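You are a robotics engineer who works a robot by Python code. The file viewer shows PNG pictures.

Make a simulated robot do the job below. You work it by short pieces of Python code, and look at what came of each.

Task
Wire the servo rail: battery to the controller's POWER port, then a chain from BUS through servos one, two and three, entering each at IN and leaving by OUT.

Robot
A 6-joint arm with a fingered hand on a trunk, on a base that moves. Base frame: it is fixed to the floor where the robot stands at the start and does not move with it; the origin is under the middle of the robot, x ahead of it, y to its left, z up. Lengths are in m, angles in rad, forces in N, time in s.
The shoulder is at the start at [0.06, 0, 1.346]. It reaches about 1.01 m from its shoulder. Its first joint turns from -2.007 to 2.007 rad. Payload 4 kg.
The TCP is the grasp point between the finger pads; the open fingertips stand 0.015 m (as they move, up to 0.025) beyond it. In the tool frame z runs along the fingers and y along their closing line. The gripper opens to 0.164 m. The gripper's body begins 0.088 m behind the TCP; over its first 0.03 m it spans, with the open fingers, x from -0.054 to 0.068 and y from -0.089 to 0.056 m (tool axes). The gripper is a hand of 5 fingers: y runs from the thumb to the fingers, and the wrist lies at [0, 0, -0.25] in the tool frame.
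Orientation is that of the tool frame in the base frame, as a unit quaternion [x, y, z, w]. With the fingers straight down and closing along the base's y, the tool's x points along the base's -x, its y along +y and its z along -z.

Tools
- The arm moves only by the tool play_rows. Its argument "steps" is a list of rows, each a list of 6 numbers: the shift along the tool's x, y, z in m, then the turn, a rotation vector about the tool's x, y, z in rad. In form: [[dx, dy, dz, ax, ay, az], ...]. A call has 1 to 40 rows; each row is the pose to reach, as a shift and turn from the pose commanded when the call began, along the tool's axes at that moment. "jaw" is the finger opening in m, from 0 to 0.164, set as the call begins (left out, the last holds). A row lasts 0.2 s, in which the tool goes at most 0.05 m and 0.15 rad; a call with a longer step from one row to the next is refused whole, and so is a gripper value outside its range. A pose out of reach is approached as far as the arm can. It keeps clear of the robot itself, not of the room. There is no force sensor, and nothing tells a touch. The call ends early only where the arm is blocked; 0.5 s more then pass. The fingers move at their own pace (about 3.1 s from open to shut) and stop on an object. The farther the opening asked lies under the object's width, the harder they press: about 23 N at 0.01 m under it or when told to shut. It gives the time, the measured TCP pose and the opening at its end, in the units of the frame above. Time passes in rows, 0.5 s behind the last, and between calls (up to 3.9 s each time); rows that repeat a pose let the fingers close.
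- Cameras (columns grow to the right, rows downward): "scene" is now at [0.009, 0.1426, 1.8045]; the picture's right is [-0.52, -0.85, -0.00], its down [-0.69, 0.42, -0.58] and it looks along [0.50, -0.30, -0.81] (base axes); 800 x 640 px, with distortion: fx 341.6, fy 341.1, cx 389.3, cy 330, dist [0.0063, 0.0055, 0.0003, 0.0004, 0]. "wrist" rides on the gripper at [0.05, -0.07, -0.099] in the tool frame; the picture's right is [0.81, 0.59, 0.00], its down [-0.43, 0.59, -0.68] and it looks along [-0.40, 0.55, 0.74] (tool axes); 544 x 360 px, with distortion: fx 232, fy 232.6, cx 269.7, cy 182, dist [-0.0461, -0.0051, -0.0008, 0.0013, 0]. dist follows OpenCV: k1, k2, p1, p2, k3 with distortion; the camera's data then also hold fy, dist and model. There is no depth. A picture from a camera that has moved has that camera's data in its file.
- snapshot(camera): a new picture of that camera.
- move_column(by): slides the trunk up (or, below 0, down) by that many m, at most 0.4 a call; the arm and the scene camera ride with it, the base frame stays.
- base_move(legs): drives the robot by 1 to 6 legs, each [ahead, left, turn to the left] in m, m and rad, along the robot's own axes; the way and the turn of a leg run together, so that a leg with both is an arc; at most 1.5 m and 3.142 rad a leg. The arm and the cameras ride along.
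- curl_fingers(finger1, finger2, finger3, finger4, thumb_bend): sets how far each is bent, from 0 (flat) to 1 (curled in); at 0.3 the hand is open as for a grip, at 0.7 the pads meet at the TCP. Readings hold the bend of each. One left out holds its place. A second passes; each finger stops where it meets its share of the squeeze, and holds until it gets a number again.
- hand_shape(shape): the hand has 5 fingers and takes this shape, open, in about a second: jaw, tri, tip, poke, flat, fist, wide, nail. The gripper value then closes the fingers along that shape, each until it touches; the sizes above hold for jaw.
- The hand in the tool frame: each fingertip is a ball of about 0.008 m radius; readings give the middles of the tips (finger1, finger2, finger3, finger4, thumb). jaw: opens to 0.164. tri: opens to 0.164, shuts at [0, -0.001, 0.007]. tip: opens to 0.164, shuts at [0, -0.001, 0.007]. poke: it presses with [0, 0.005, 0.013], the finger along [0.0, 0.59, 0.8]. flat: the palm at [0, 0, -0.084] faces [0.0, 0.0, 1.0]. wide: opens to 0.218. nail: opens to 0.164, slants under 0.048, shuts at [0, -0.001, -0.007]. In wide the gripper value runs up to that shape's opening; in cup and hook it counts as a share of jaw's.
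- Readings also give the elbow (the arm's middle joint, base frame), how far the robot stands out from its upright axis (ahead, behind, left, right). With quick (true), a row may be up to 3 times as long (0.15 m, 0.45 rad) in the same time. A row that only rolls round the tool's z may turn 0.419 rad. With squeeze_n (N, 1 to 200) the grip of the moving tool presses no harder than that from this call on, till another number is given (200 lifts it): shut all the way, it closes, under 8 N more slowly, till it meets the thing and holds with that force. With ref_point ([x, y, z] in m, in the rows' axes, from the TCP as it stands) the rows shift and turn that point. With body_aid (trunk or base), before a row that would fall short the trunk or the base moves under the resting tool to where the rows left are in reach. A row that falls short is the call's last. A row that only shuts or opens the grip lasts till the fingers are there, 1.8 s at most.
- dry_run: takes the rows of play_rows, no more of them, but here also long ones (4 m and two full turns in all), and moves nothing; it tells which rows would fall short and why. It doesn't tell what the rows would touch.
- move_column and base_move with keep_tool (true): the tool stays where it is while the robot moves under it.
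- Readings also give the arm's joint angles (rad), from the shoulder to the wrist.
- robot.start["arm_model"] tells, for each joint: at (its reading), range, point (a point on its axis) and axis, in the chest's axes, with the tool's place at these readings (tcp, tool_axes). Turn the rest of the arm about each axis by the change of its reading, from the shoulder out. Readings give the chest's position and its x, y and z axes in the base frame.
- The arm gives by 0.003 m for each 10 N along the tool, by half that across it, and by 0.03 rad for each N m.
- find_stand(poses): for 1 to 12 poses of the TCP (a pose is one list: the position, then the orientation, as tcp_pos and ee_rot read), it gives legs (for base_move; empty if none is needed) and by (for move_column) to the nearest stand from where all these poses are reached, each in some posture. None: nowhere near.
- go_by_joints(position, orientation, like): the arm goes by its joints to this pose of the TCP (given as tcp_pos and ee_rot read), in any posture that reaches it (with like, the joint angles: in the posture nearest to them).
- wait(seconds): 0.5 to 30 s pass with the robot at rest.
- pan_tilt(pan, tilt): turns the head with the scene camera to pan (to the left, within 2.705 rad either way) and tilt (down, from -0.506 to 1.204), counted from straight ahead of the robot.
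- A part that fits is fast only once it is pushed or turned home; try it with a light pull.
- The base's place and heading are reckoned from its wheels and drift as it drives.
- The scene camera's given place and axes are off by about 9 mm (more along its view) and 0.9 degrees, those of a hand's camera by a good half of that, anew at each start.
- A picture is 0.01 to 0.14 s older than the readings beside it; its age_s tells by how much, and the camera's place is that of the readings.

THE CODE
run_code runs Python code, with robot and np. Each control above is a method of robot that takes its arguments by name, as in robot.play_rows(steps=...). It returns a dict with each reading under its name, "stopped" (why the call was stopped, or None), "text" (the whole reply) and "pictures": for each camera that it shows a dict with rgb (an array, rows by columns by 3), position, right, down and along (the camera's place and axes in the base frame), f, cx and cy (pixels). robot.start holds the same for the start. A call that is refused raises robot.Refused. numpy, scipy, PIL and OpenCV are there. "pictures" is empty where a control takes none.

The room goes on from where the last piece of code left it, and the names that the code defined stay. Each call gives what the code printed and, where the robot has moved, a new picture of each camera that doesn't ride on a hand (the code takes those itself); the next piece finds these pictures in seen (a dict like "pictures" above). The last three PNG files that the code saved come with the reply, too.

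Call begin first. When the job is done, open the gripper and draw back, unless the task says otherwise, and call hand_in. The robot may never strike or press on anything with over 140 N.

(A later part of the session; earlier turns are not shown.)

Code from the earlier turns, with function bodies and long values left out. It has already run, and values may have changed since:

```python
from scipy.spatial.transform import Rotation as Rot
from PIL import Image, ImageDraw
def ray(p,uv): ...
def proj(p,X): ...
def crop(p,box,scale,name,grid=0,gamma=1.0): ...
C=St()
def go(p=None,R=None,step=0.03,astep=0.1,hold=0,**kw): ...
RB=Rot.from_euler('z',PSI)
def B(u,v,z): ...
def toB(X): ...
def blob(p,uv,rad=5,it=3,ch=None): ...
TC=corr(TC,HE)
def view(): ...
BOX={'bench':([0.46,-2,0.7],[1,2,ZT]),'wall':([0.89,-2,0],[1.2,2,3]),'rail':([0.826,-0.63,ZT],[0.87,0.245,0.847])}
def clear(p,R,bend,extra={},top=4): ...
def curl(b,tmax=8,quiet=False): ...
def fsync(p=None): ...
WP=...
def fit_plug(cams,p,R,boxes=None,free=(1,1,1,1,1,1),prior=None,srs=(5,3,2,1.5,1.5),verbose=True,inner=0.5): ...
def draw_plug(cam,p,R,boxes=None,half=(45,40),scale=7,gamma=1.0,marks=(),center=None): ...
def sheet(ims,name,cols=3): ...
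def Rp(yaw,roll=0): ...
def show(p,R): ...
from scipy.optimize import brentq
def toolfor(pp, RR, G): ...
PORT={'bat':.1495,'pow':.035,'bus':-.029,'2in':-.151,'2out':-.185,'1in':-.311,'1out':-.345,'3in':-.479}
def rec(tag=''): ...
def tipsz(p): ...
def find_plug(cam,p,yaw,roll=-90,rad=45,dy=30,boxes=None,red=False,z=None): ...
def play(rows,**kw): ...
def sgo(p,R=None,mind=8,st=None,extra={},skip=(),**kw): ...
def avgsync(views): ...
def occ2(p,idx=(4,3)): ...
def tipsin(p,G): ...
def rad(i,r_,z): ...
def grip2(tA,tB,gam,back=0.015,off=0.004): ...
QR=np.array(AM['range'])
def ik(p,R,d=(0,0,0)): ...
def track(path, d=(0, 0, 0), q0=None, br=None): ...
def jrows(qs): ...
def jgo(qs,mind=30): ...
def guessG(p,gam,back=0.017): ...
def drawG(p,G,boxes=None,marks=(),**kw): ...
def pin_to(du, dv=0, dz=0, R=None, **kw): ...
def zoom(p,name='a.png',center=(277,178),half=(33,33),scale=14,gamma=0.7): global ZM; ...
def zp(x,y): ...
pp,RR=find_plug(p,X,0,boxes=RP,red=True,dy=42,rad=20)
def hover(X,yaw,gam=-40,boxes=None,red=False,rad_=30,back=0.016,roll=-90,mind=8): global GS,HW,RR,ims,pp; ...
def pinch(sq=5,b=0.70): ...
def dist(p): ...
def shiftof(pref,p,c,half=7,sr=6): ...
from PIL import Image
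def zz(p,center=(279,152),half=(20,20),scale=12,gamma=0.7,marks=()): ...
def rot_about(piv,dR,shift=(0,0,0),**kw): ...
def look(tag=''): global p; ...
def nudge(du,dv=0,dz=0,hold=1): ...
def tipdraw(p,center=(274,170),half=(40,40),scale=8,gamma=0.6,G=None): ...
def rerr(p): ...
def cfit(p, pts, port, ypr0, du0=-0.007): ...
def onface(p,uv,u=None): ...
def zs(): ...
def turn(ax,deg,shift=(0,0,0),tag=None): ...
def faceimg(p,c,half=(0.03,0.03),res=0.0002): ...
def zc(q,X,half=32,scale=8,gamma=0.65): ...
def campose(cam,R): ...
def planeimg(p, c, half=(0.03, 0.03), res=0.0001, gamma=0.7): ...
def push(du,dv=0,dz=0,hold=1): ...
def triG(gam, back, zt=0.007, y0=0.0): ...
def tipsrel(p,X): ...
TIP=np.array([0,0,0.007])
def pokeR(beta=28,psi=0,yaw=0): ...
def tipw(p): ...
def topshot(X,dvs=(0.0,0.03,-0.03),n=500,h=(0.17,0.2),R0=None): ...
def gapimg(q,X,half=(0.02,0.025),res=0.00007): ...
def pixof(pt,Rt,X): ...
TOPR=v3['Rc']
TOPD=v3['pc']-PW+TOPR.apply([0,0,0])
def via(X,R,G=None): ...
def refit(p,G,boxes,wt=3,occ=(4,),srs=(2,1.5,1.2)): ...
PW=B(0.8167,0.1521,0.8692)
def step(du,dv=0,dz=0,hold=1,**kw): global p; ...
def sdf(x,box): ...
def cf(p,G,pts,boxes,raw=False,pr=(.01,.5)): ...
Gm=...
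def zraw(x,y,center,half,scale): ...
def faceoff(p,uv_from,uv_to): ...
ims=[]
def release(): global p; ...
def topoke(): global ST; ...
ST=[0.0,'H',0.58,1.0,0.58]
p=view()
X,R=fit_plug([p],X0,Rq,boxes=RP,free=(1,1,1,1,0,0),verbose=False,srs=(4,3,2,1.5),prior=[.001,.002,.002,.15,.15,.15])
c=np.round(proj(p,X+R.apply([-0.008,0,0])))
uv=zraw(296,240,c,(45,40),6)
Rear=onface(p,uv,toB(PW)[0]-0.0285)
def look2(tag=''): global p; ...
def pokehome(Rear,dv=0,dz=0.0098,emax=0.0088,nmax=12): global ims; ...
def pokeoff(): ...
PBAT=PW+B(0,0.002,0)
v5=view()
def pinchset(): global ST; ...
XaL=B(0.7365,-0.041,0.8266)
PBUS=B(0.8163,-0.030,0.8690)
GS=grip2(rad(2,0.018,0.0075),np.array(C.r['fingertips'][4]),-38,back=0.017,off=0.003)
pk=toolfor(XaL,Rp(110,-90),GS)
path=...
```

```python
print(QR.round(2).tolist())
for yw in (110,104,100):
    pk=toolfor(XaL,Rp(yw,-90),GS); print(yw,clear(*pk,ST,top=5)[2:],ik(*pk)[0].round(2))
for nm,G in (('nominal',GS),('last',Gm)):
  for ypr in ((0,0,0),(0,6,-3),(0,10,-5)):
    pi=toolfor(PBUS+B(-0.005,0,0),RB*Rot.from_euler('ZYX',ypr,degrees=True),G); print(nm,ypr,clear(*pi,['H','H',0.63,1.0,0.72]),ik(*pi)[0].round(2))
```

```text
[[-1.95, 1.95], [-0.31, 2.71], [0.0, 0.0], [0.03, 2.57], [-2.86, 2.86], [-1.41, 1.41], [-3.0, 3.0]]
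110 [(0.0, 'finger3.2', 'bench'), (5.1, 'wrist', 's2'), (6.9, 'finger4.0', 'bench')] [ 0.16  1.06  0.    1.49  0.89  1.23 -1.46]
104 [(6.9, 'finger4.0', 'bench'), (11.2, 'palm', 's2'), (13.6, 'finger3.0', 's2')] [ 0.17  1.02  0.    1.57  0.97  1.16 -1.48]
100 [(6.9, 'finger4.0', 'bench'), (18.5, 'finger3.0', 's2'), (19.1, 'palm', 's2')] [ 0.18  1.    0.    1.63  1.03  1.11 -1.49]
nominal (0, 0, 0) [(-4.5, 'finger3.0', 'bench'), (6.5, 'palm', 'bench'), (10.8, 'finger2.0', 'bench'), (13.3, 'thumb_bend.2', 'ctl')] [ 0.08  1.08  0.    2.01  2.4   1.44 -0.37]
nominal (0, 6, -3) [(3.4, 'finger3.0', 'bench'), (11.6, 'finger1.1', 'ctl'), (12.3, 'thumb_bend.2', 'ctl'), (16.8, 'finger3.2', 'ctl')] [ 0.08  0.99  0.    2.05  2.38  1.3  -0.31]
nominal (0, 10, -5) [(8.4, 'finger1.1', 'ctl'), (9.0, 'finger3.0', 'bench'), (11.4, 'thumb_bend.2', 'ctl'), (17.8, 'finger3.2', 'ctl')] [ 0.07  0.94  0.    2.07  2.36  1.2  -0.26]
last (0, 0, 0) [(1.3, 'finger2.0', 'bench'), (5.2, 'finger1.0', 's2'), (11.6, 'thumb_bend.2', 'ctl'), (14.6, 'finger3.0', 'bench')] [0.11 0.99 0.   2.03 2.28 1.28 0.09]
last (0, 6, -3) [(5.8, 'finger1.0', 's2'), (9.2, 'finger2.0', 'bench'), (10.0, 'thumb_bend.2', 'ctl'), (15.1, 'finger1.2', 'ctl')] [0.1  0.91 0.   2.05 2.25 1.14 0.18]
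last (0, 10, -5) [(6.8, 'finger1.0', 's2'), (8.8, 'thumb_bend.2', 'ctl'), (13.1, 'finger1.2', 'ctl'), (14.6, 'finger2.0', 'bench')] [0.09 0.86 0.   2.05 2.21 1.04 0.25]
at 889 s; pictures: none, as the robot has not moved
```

```python
DY=0
def picktool(X,yaw):
    c=X+Rp(yaw,-90).apply([-0.017,0,0]); R=Rp(yaw+DY,-90); return toolfor(c+R.apply([0.017,0,0]),R,GS)
def hover(X,yaw,gam=-38,boxes=None,red=False,rad_=30,back=0.017,roll=-90,mind=6,br=0):
    global GS,pp,RR,ims,HW,p
    boxes=boxes or WP; HW=boxes[0][1][2]
    tB=np.array(C.r['fingertips'][4]); tB[0]=0
    rA=brentq(lambda r_:np.linalg.norm(rad(2,r_,0.0075)-tB)-(2*HW+0.0145),0.005,0.04)
    GS=grip2(rad(2,rA,0.0075),tB,gam,back=back,off=0.003); print('eps %.1f rA %.4f'%(np.degrees(np.arcsin(-GS[1][2,2])),rA))
    pt,Rt=picktool(X,yaw); f=Rp(yaw+DY,-90).apply([1,0,0])
    if np.linalg.norm((pt-C.p)[:2])>0.08 or (Rt*C.R.inv()).magnitude()>0.3: jto(pt-f*0.03+[0,0,0.09],Rt,br)
    sgo(pt-f*0.03+[0,0,0.025],Rt,hold=2,mind=mind); p=view()
    pp,RR=find_plug(p,X,yaw,roll=roll,rad=rad_,boxes=boxes,red=red); fsync(p); ims=[draw_plug(p,pp,RR,boxes=boxes,scale=5)]
    return p
def jto(pt,Rt,br,mind=20):
    q=ik(pt,Rt)[br]; assert (np.minimum(q-QR[:,0],QR[:,1]-q)[[0,1,3,4,5,6]]>0).all(),q
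    jgo([q],mind=mind); sgo(pt,Rt)
def descend(ztip=0.8300,boxes=None,occ=(4,3)):
    global pp,RR,Gm,p
    def target():
        yaw=(RB.inv()*RR).as_euler('ZYX',degrees=True)[0]
        pt,Rt=picktool(pp,yaw); pt[2]=ztip-Rt.apply(GS[0]+GS[1]@[-.017,-.003,0])[2]; return pt,Rt,Rp(yaw,-90).apply([0,0,1])
    pt,Rt,sd=target(); print(clear(pt,Rt,ST,top=5)[2:]); go(pt+sd*0.005+[0,0,0.022],Rt); vs=[]; fits=[]
    for dz in (0.011,0.008,0.005):
        go(pt+sd*0.005+[0,0,dz],Rt,hold=1); p=view(); p['occ']=occ2(p,occ); vs.append(p)
        fits.append(fit_plug([p],pp,RR,boxes=boxes,free=(1,1,0,0,0,1),verbose=False,srs=(3,2,1.5),prior=[.002,.002,.002,.05,.05,.05]))
    print('sync',(avgsync(vs)*1e3).round(1),'fits',[toB(f[0]).round(4).tolist() for f in fits])
    pp=np.mean([f[0] for f in fits]+[pp],0); RR=Rot.concatenate([f[1] for f in fits]+[RR]).mean(); show(pp,RR)
    pt,Rt,sd=target()
    go(pt+sd*0.004+[0,0,0.002],Rt); go(pt+sd*0.002,Rt,hold=1); p=rec('low'); print('tips z',tipsz(p))
    Gm=(C.R.inv().apply(pp-C.p),(C.R.inv()*RR).as_matrix()); print(tipsin(p,Gm))
    return p
DY=-7
p=hover(XaL,110); sheet(ims,'a.png',1); Image.fromarray(p['rgb']).resize((1088,720),Image.LANCZOS).save('w.png')
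```

```text
eps 4.8 rA 0.0192
rows 32 clearance (-4.6, 'finger3.2', 'ctl')
Traceback (most recent call last):
  File "code174", line 34, in <module>
    p=hover(XaL,110); sheet(ims,'a.png',1); Image.fromarray(p['rgb']).resize((1088,720),Image.LANCZOS).save('w.png')
  File "code174", line 11, in hover
    if np.linalg.norm((pt-C.p)[:2])>0.08 or (Rt*C.R.inv()).magnitude()>0.3: jto(pt-f*0.03+[0,0,0.09],Rt,br)
                                                                            ~~~^^^^^^^^^^^^^^^^^^^^^^^^^^^^
  File "code174", line 17, in jto
    jgo([q],mind=mind); sgo(pt,Rt)
    ~~~^^^^^^^^^^^^^^^
  File "code66", line 11, in jgo
    rows=jrows(qs); w_=min(clear(p_,R_,ST,top=1)[0] for p_,R_ in rows); print('rows',len(rows),'clearance',w_); assert w_[0]>mind
                                                                                                                       ^^^^^^^^^^
AssertionError
at 889 s; pictures: none, as the robot has not moved
```

```python
def jto(pt,Rt,br,mind=20):
    q=ik(pt,Rt)[br]; assert (np.minimum(q-QR[:,0],QR[:,1]-q)[[0,1,3,4,5,6]]>0).all(),q
    q0=np.array(C.r['joint angles']); ends=min(clear(C.p,C.R,ST,top=1)[0][0],clear(pt,Rt,ST,top=1)[0][0]); need=min(mind,ends-2)
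    for lift in (0,0.1,0.2,0.3,0.45):
        d=np.array([0,-lift,0,lift*0.6,0,0,0]); qs=[np.clip(q0+(q-q0)*t+d,QR[:,0]+[.05,.05,0,.05,0,0,0],QR[:,1]-[.05,.05,0,.1,0,0,0]) for t in (0.25,0.75)]+[q]
        if min(clear(p_,R_,ST,top=1)[0] for p_,R_ in jrows(qs)[::2])[0]>need+2: break
    jgo(qs,mind=need); sgo(pt,Rt)
p=hover(XaL,110); sheet(ims,'a.png',1); Image.fromarray(p['rgb']).resize((1088,720),Image.LANCZOS).save('w.png')
```

```text
eps 4.8 rA 0.0192
rows 34 clearance (20.0, 'finger3.0', 's2')
[0.216, 0.848, 0.0, 1.616, 0.906, 1.255, -1.388]
Traceback (most recent call last):
  File "code175", line 8, in <module>
    p=hover(XaL,110); sheet(ims,'a.png',1); Image.fromarray(p['rgb']).resize((1088,720),Image.LANCZOS).save('w.png')
  File "code174", line 12, in hover
    sgo(pt-f*0.03+[0,0,0.025],Rt,hold=2,mind=mind); p=view()
    ~~~^^^^^^^^^^^^^^^^^^^^^^^^^^^^^^^^^^^^^^^^^^^
  File "code53", line 12, in sgo
    w_=pathclear([(p,R)],st,extra,skip); assert w_[0]>=mind,('too near',w_)
                                                ^^^^^^^^^^^
AssertionError: ('too near', (2.8, 'finger3.0', 's2'))
at 897 s; pictures: scene
```

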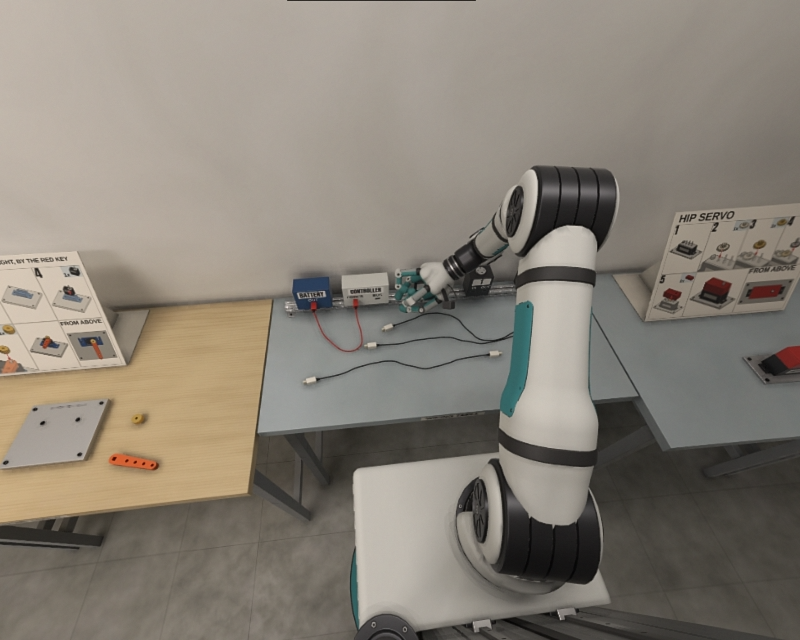

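```python
def locate(X,yaw,off,roll=-90,rad_=30,mind=6):
    global p,pp,RR,ims
    pt,Rt=picktool(X,yaw); sgo(pt+off,Rt,hold=2,mind=mind); p=view()
    pp,RR=find_plug(p,X,yaw,roll=roll,rad=rad_,boxes=WP); fsync(p); ims=[draw_plug(p,pp,RR,boxes=WP,scale=5)]
locate(XaL,110,B(-0.006,-0.02,0.025)); sheet(ims,'a.png',1); Image.fromarray(p['rgb']).resize((1088,720),Image.LANCZOS).save('w.png')
```

```text
fit n 47 rms px 0.40 sd [ 0.1786  0.2163 11.5547]
score 0.45
plug at [ 0.7369 -0.0364  0.8266] yaw,pitch,roll [ 71.6   0.  -90. ]
Traceback (most recent call last):
  File "code176", line 5, in <module>
    locate(XaL,110,B(-0.006,-0.02,0.025)); sheet(ims,'a.png',1); Image.fromarray(p['rgb']).resize((1088,720),Image.LANCZOS).save('w.png')
    ~~~~~~^^^^^^^^^^^^^^^^^^^^^^^^^^^^^^^
  File "code176", line 4, in locate
    pp,RR=find_plug(p,X,yaw,roll=roll,rad=rad_,boxes=WP); fsync(p); ims=[draw_plug(p,pp,RR,boxes=WP,scale=5)]
          ~~~~~~~~~^^^^^^^^^^^^^^^^^^^^^^^^^^^^^^^^^^^^^
  File "code42", line 27, in find_plug
    print('score %.2f'%best[0]); show(pp,RR); assert best[0]>0.55,'plug not found'
                                                     ^^^^^^^^^^^^
AssertionError: plug not found
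at 899 s; pictures: scene
```

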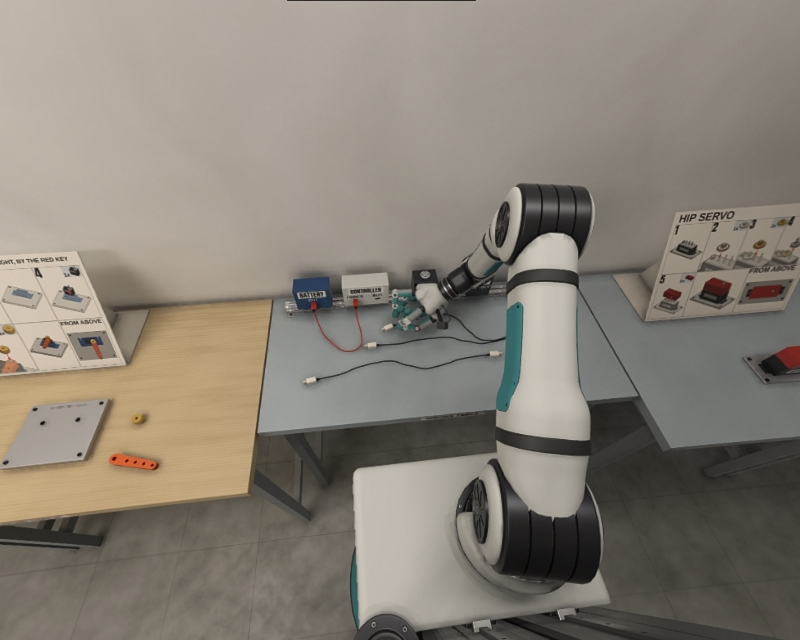

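```python
Image.fromarray(p['rgb']).resize((1088,720),Image.LANCZOS).save('w.png')
Image.fromarray(draw_plug(p,XaL,Rp(110,-90),boxes=WP,scale=9,half=(40,35))).save('a.png'); print(np.round(proj(p,XaL+Rp(110,-90).apply([-0.008,0,0]))))
```

```text
[266. 146.]
at 899 s; pictures: w.png, a.png
```

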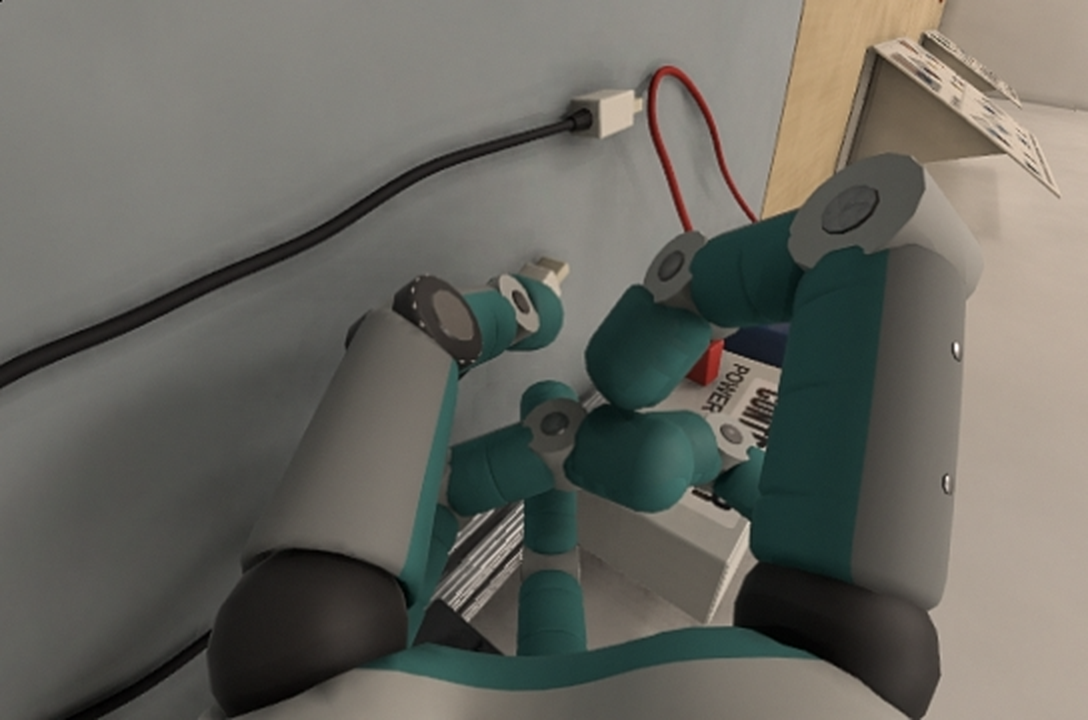

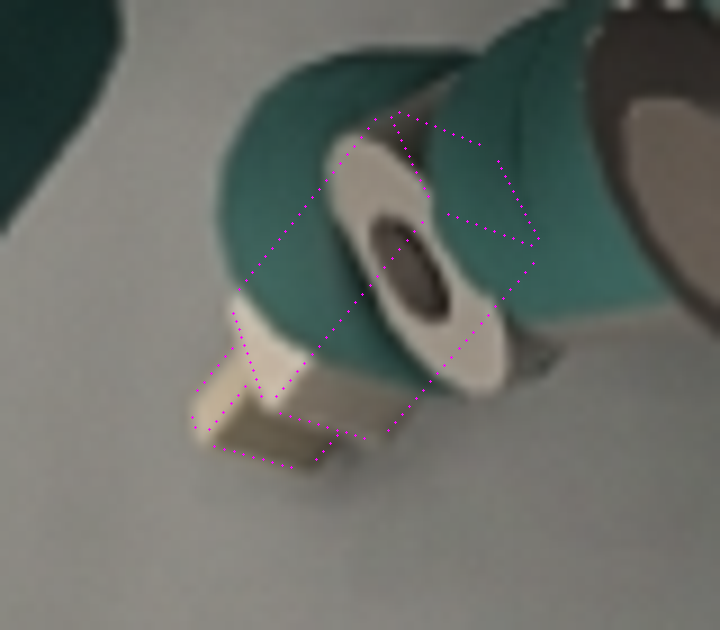

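```python
pp,RR=XaL.copy(),Rp(110,-90); fsync(p); ims=[]
play([(C.p,C.R)],squeeze_n=12)
p=descend(0.8300,WP,(4,3)); i0=drawG(p,Gm,WP,scale=5,half=(45,40))
p=pinch(12,0.72)
sheet([i0]+ims[1:],'a.png',3)
```

```text
[(7.2, 'finger4.0', 'bench'), (11.2, 'palm', 's2'), (13.4, 'finger3.0', 's2')]
sync [ 0.   0.5 -0.7] fits [[0.736, -0.0398, 0.8266], [0.7373, -0.0403, 0.8266], [0.736, -0.0406, 0.8266]]
plug at [ 0.7364 -0.0404  0.8266] yaw,pitch,roll [110.6  -0.  -90. ]
low t 902.2 err [-0.3  0.3  1.2] bend [0.75, 0.75, 0.6, 1.0, 0.69] [-0.0173, 0.0229, 0.0069] [0.0006, -0.0071, 0.0037]
tips z [0.8306 0.8338]
[[-22.3, -2.3, -20.3], [-15.9, -5.6, 14.0]]
close t 903.8 err [-0.7  0.3  1.2] bend [0.75, 0.75, 0.64, 1.0, 0.69] [-0.0118, 0.0159, 0.008] [-0.0004, -0.0097, 0.0039]
lifted t 904.5 err [-0.6  0.9 -0.3] bend [0.75, 0.75, 0.63, 1.0, 0.81] [-0.0111, 0.0162, 0.0101] [0.0008, -0.0053, -0.0002]
dist 26.6
at 905 s; pictures: scene, a.png
```

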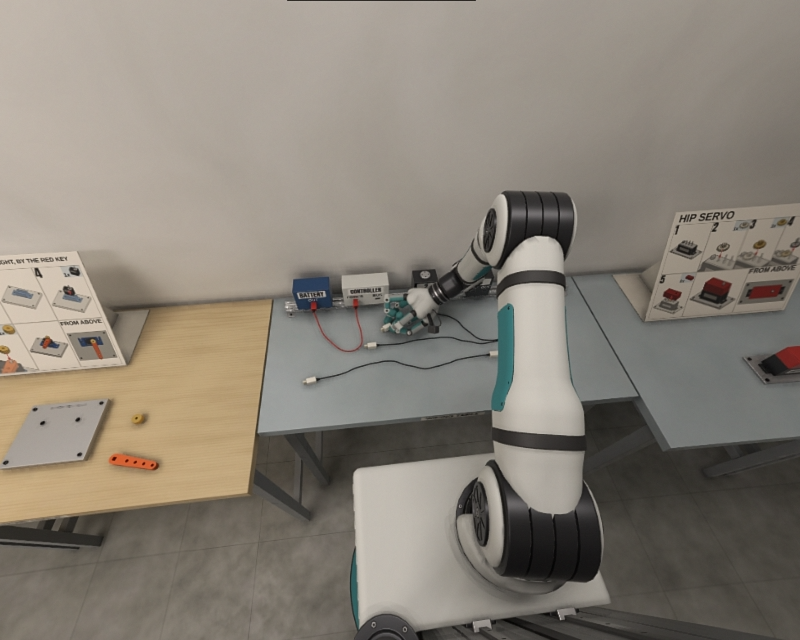

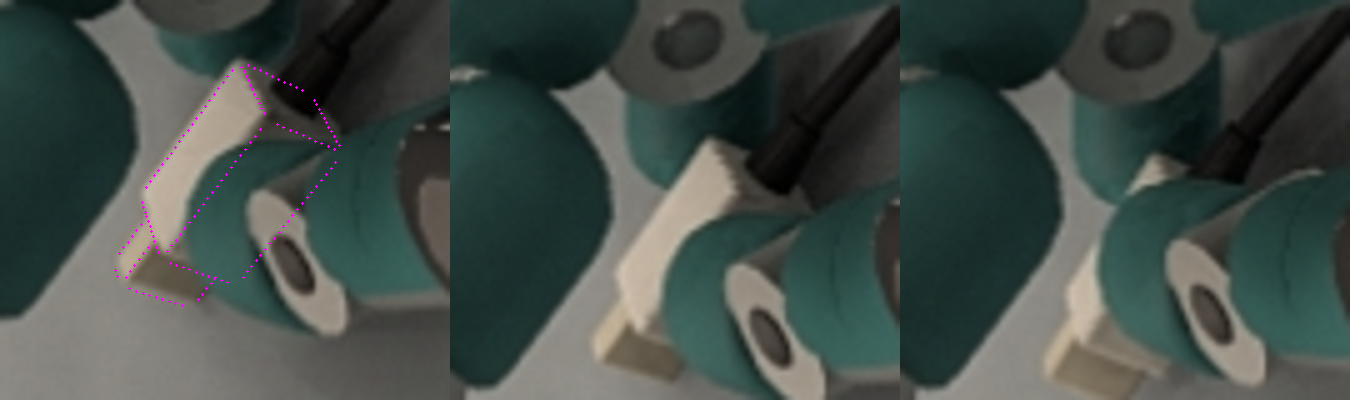

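```python
ims=[]
def tighten():
    global p
    play([(C.p,C.R)],squeeze_n=35); C.r=robot.curl_fingers(finger3=0.73,thumb_bend=0.725); C.r=robot.wait(seconds=0.6); p=rec('tight'); print(dist(p))
tighten()
go(C.p+B(-0.012,0,0.018),step=0.008,hold=2); p=rec('up'); print(dist(p))
zoom(p,'a.png',center=(283,165),half=(36,36),scale=13,gamma=0.8)
```

```text
tight t 906.7 err [-0.7  0.5 -0.4] bend [0.75, 0.75, 0.62, 1.0, 0.76] [-0.0066, 0.0202, 0.0105] [-0.0002, -0.0002, 0.0011]
23.355513267749007
up t 907.8 err [-1.8  0.4 -0.8] bend [0.75, 0.75, 0.62, 1.0, 0.76] [-0.0066, 0.0202, 0.0105] [-0.0002, -0.0002, 0.0011]
23.355513267749007
at 908 s; pictures: scene, a.png
```

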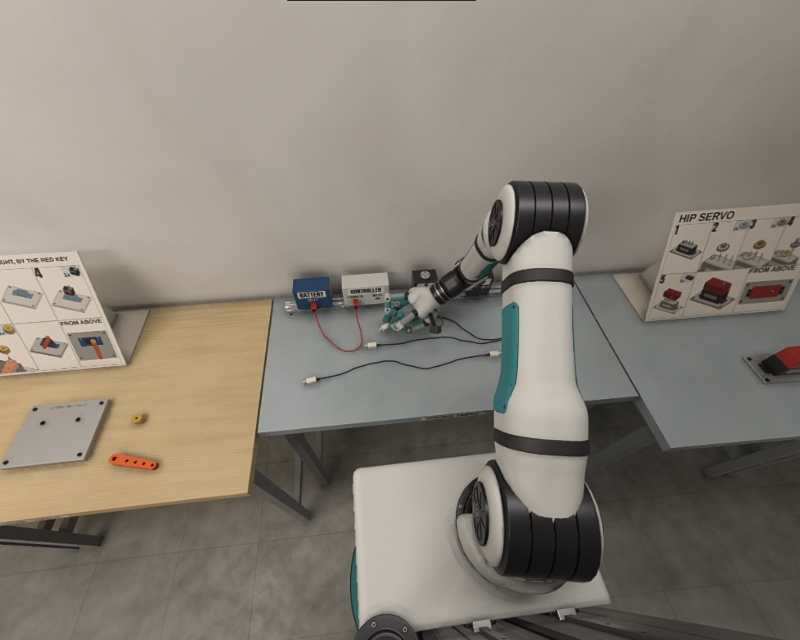

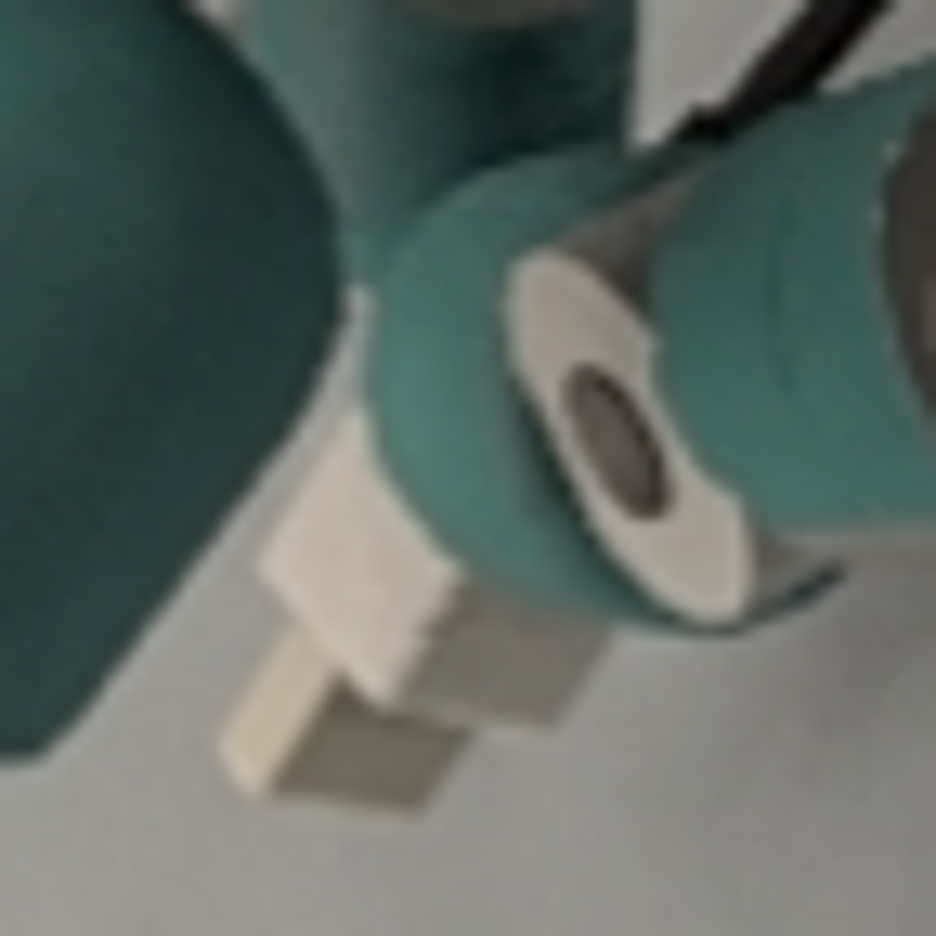

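```python
wy,wz,nl,ny,nz=0.0061,0.0065,0.0088,0.0059,0.0023
WPTS=[(0,-wy,-wz),(0,-wy,wz),(0,wy,wz),(nl,-ny,-nz),(nl,-ny,nz),(nl,ny,nz),(-0.0318,0,0)]
GR=(np.array([0.004,0.004,0.0235]),guessG(p,-38,0.019)[1])
Gm=cf(p,GR,list(zip(WPTS,[(256,566),(383,708),(556,730),(214,748),(258,801),(422,821),(730,138)])),WP)
Image.fromarray(drawG(p,Gm,WP,scale=10,half=(36,36),gamma=0.8,center=(283,165))).save('a.png')
ST=['H','H',0.63,1.0,0.73]
def Rq_(y=0,pi_=0,r=0): return RB*Rot.from_euler('ZYX',[y,pi_,r],degrees=True)
for ypr in ((0,0,0),(0,4,-2),(0,6,-3)):
    pi=toolfor(PBUS+B(-0.003,0,0),Rq_(*ypr),Gm); print(ypr,clear(*pi,ST),ik(*pi)[0].round(2))
```

```text
res [-0.2  0.5 -0.2 -0.3  0.4 -0.7 -0.2  0.2 -0.1 -0.   0.1 -0.1  0.2  0.2] sdf [np.float64(6.4), np.float64(6.4)] sd [0.2 0.3 0.5] [1.3 1.2 1.2]
  tip [12.9  4.4 32.7] ypr [ 121.9   -1.6 -105.4] [[-21.8, -3.4, -12.9], [-22.2, -12.0, 8.8]]
(0, 0, 0) [(-3.0, 'finger2.0', 'bench'), (4.7, 'finger1.0', 's2'), (9.6, 'finger3.0', 'bench'), (15.1, 'thumb_bend.2', 'ctl')] [0.13 1.04 0.   1.98 2.22 1.36 0.07]
(0, 4, -2) [(2.1, 'finger2.0', 'bench'), (4.8, 'finger1.0', 's2'), (14.2, 'thumb_bend.2', 'ctl'), (15.7, 'finger3.0', 'bench')] [0.13 0.99 0.   2.01 2.21 1.26 0.12]
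(0, 6, -3) [(4.7, 'finger2.0', 'bench'), (5.1, 'finger1.0', 's2'), (13.7, 'thumb_bend.2', 'ctl'), (16.1, 'finger1.1', 'ctl')] [0.12 0.96 0.   2.01 2.19 1.22 0.15]
at 908 s; pictures: a.png
```

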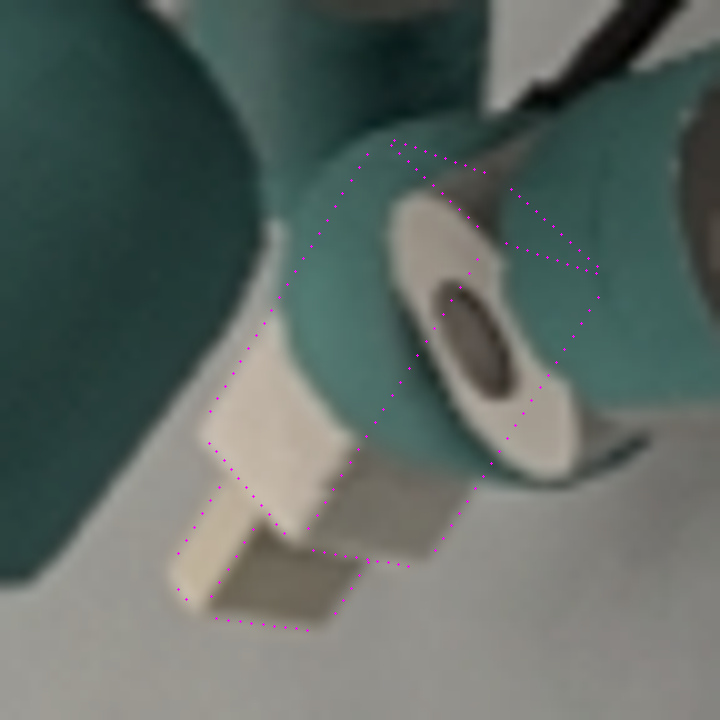

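```python
def addplug(name,P): 
    b=toB(P); BOX['p_'+name]=([b[0]-0.034,b[1]-0.007,b[2]-0.007],[b[0],b[1]+0.007,b[2]+0.007])
addplug('pow',B(0.8163,0.0328,0.869)); addplug('bat',PBAT)
PW=PBUS.copy(); RI=Rq_(0,5,-2); ims=[]
W=[(B(0.71,-0.03,0.89),Rq_(85,0,-85)),(B(0.73,-0.03,0.90),Rq_(45,5,-50)),(B(0.76,-0.03,0.89),Rq_(12,8,-15)),(PW+B(-0.04,0,0.004),RI)]
def carry(W,br=0,mind=4):
    global p
    path=[(C.p,C.R)]+[toolfor(X,R,Gm) for X,R in W]; print(track(path,br=br)); print([pathclear_from(a,b) for a,b in zip(path[:-1],path[1:])])
    for pt,Rt in path[1:]:
        sgo(pt,Rt,step=0.015,astep=0.07,mind=mind); p=view(); ims.append(np.array(Image.fromarray(zz(p,center=(283,165),half=(40,40),scale=4,gamma=0.8)).rotate(180))); print('carry',p['tips'][[2,4]].tolist())
        if abs(dist(p)-23.5)>3.5: break
def pathclear_from(a,b):
    dv=(a[1].inv()*b[1]).as_rotvec(); return min(clear(a[0]+(b[0]-a[0])*t,a[1]*Rot.from_rotvec(dv*t),ST,top=1)[0] for t in np.linspace(0,1,8))
carry(W); sheet(ims,'a.png',4); Image.fromarray(p['rgb']).resize((1088,720),Image.LANCZOS).save('w.png')
```

```text
start [ 0.17  0.94  0.    1.66  0.97  1.16 -1.49] end [0.14 0.94 0.   2.12 2.21 1.3  0.08] margins [1.78 0.94 0.44 0.66 0.12 1.51] min|q6| 0.84
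[(26.8, 'palm', 's2'), (44.9, 'finger2.0', 's2'), (41.2, 'finger2.0', 's2'), (6.6, 'finger2.0', 'bench')]
carry [[-0.0066, 0.0202, 0.0105], [0.0004, 0.0003, 0.0015]]
carry [[-0.0066, 0.0202, 0.0105], [0.0004, 0.0003, 0.0015]]
carry [[-0.0066, 0.0202, 0.0105], [0.0004, 0.0003, 0.0015]]
carry [[-0.0066, 0.0202, 0.0105], [0.0004, 0.0003, 0.0015]]
at 918 s; pictures: scene, a.png, w.png
```

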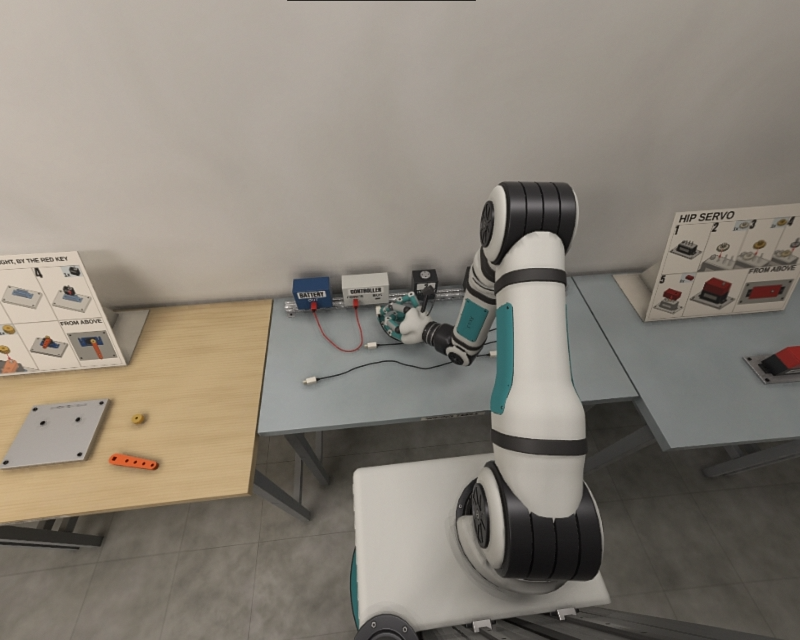

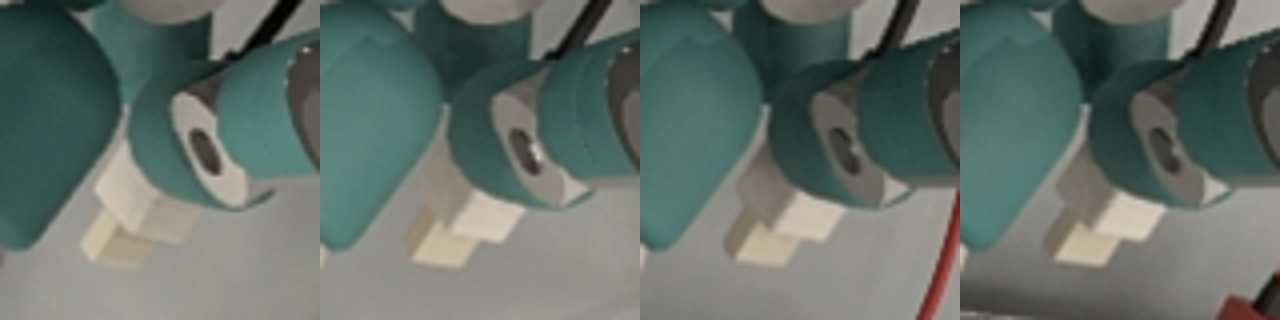

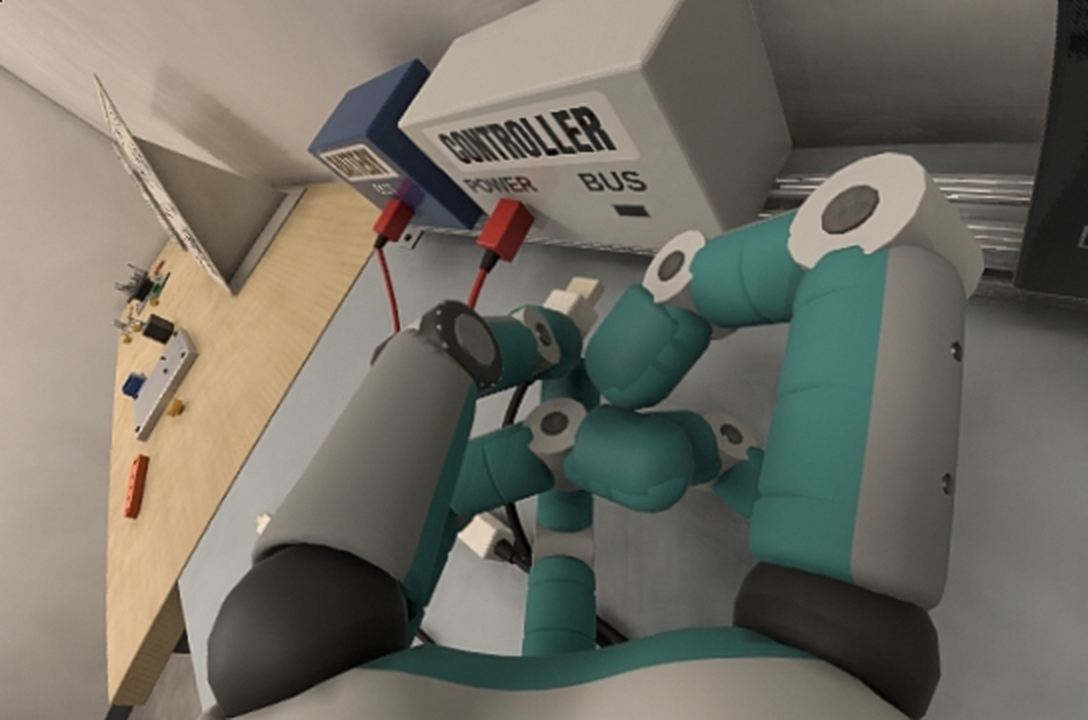

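```python
NOSE=[(nl,sy*ny,sz*nz) for sy,sz in ((1,1),(-1,1),(-1,-1),(1,-1))]
def ov(p,center,half=(30,26),scale=8,gamma=0.8,port=True):
    im=crop(p,(center[0]-half[0],center[1]-half[1],center[0]+half[0],center[1]+half[1]),scale,None,gamma=gamma); d=ImageDraw.Draw(im)
    tr=lambda uv:tuple((np.array(uv)-np.array(center)+np.array(half)+.5)*scale)
    for X in WPTS[:6]:
        x,y=tr(proj(TC,Gm[0]+Gm[1]@X)); d.ellipse([x-1.5,y-1.5,x+1.5,y+1.5],fill=(255,0,255))
    if port:
        for sy,sz in ((1,1),(-1,1),(-1,-1),(1,-1)):
            x,y=tr(proj(p,PW+B(0,sy*0.00675,sz*0.003))); d.ellipse([x-1.5,y-1.5,x+1.5,y+1.5],fill=(255,255,0))
    return np.array(im)
def portmeas(p,rad_=11):
    uv=blob(p,proj(p,PW),rad=rad_); X=onface(p,uv); e=p['pt']-p['pc']
    print('port uv',np.round(uv,1),'rel',(toB(X-PW)*1e3).round(1),'cmd-frame',(toB(X-e-PW)*1e3).round(1),'LOS',toB(ray(p,uv)[1]).round(2)); return uv
fsync(p); pref=p; vs=[]; ims=[]
for du in (-0.036,-0.028,-0.021,-0.015):
    pin_to(du,0,0.001,hold=2,step=0.006); p=view(); vs.append((p,portmeas(p))); ims.append(ov(p,(299,128),(36,36),6))
print(shiftof(pref,p,proj(TC,Gm[0]+Gm[1]@[0.004,0,0.002])))
sheet(ims,'a.png',2)
```

```text
port uv [310.5 107.9] rel [-0.  -0.1  1.2] cmd-frame [-1.   0.2  0.9] LOS [ 0.47  0.63 -0.62]
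port uv [305.7 116. ] rel [-0.  -1.4  2.8] cmd-frame [-1.2 -1.4  2.8] LOS [ 0.43  0.64 -0.63]
port uv [301.4 122.8] rel [-0.   0.4  1.3] cmd-frame [ 0.5 -0.3  2.2] LOS [ 0.4   0.65 -0.64]
port uv [298.5 133.4] rel [-0.   0.3  1.2] cmd-frame [-0.6 -0.3 -0.2] LOS [ 0.36  0.66 -0.66]
[0. 0.]
at 922 s; pictures: scene, a.png
```

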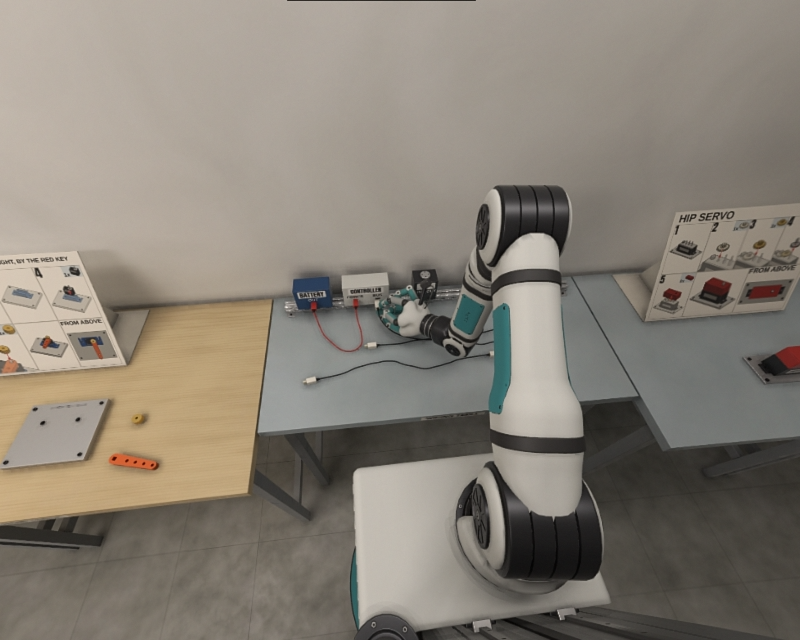

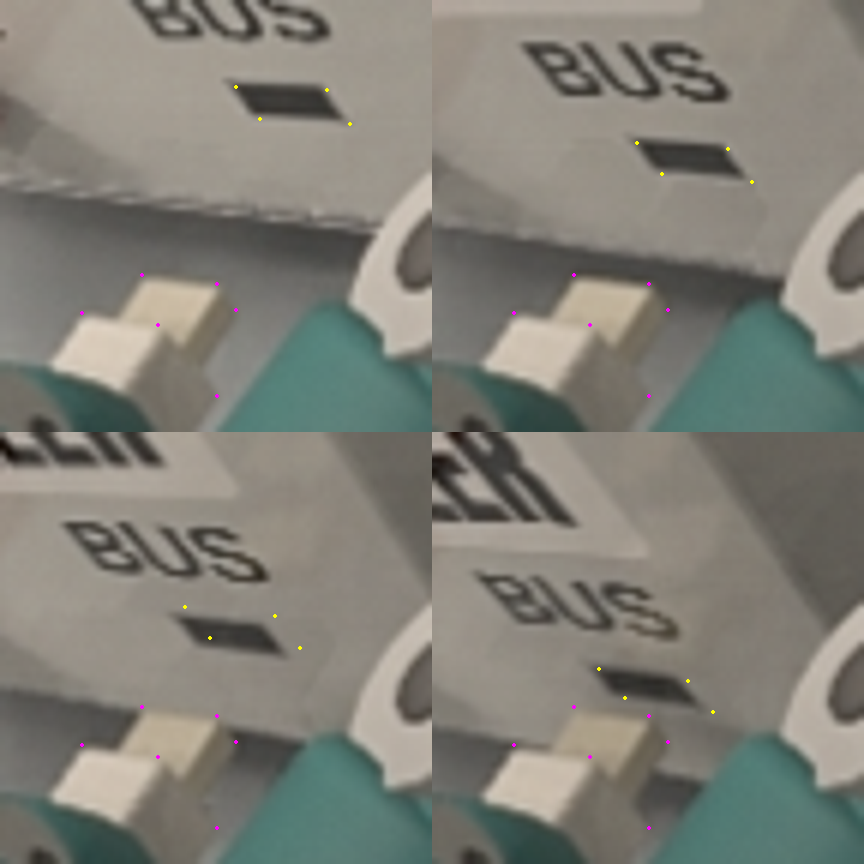

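```python
CEN=(294,141)
def step(du,dv=0,dz=0,hold=1,R=None,**kw):
    global p
    pin_to(du*1e-3,dv*1e-3,dz*1e-3,R=R,hold=hold,step=0.004,**kw); p=view(); e=toB((p['pt']+p['pm'])/2-C.p)*1e3
    print((du,dv,dz),'err',e.round(1),'tips',(p['tips'][[2,4]]*1e3).round(1).tolist(),'shift',shiftof(pref,p,proj(TC,Gm[0]+Gm[1]@[-0.003,-wy,wz]),half=5))
    ims.append(ov(p,CEN,(22,20),10,port=False)); return e
ims=[]
step(-12,0.3,0.8); step(-10.3,0.3,0.8); step(-8.8,0.3,0.8)
sheet(ims,'a.png',3)
```

```text
(-12, 0.3, 0.8) err [-0.   1.  -0.2] tips [[-6.6, 20.2, 10.5], [0.4, 0.3, 1.5]] shift [0. 0.]
(-10.3, 0.3, 0.8) err [-0.2  0.6 -0.3] tips [[-5.6, 21.6, 10.3], [0.4, 0.3, 1.5]] shift [0.  0.2]
(-8.8, 0.3, 0.8) err [-1.6  0.5 -0. ] tips [[-5.9, 21.1, 10.5], [0.4, 0.3, 1.5]] shift [-0.2  0.6]
at 924 s; pictures: scene, a.png
```

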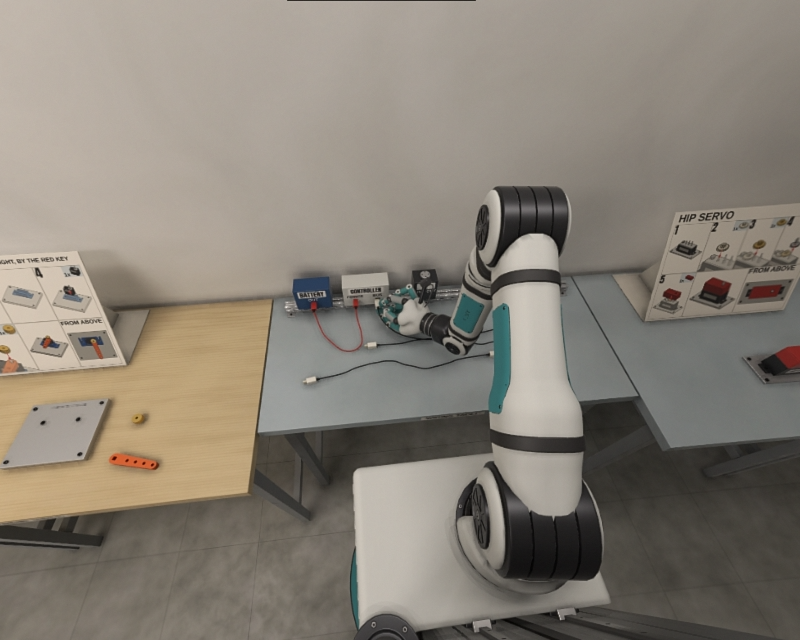

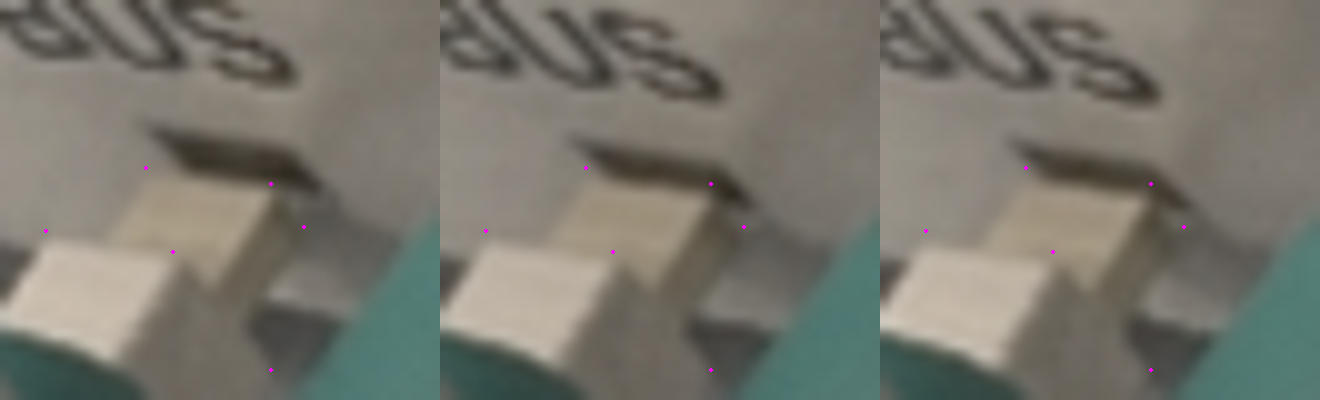

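```python
ims=[]
step(-12,0.3,1.0); step(-12,-1.8,4.3); step(-10.3,-1.8,4.3); step(-8.8,-1.8,4.3)
sheet(ims[1:],'a.png',3)
```

```text
(-12, 0.3, 1.0) err [ 0.8  0.9 -0.1] tips [[-5.9, 21.1, 10.5], [0.4, 0.3, 1.5]] shift [0.  0.2]
(-12, -1.8, 4.3) err [0.5 0.9 0. ] tips [[-5.9, 21.1, 10.5], [0.4, 0.3, 1.5]] shift [0.  0.2]
(-10.3, -1.8, 4.3) err [0.9 1.3 1. ] tips [[-6.1, 21.1, 10.5], [0.4, 0.3, 1.5]] shift [-0.2  0.4]
(-8.8, -1.8, 4.3) err [-0.8  0.9 -0.4] tips [[-6.0, 20.7, 11.0], [0.4, 0.3, 1.5]] shift [-0.2  0.6]
at 926 s; pictures: scene, a.png
```

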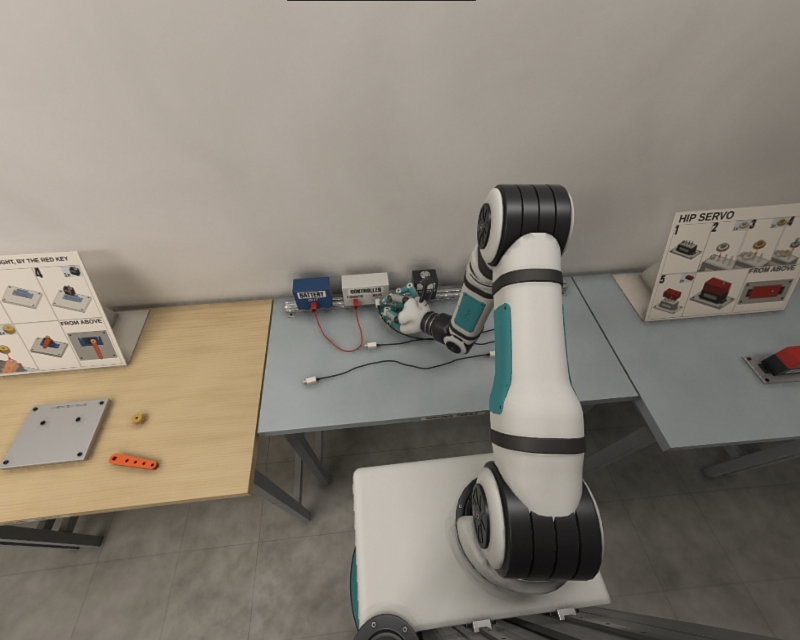

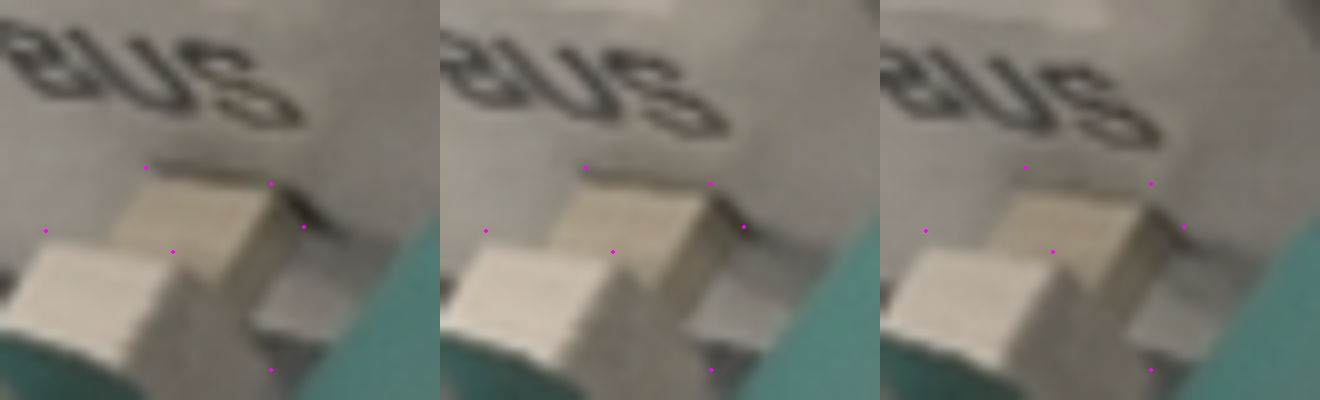

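```python
ims=[]
for du in (-7.3,-5.8,-4.3,-2.8,-1.3,0.2):
    e=step(du,-2.2,4.2)
    if e[0]<-3.8 or np.abs(shiftof(pref,p,proj(TC,Gm[0]+Gm[1]@[-0.003,-wy,wz]),half=5)).max()>4: break
sheet(ims,'a.png',3)
```

```text
(-7.3, -2.2, 4.2) err [-1.   0.3  0.1] tips [[-6.0, 20.7, 11.0], [0.4, 0.3, 1.5]] shift [-0.8  1. ]
(-5.8, -2.2, 4.2) err [-1.4  1.4  0.4] tips [[-6.0, 20.7, 11.0], [-0.2, 2.0, 0.2]] shift [0.2 1.6]
(-4.3, -2.2, 4.2) err [-1.9  1.6  0.1] tips [[-5.7, 21.6, 11.0], [-0.2, 2.0, 0.2]] shift [0.2 1.8]
(-2.8, -2.2, 4.2) err [-2.  -0.6 -0.4] tips [[-5.7, 21.6, 11.0], [-0.2, 2.0, 0.2]] shift [-0.6  2.8]
(-1.3, -2.2, 4.2) err [-1.   0.   0.3] tips [[-6.4, 21.0, 10.5], [-0.2, 2.0, 0.2]] shift [-1.8  4.2]
at 929 s; pictures: scene, a.png
```

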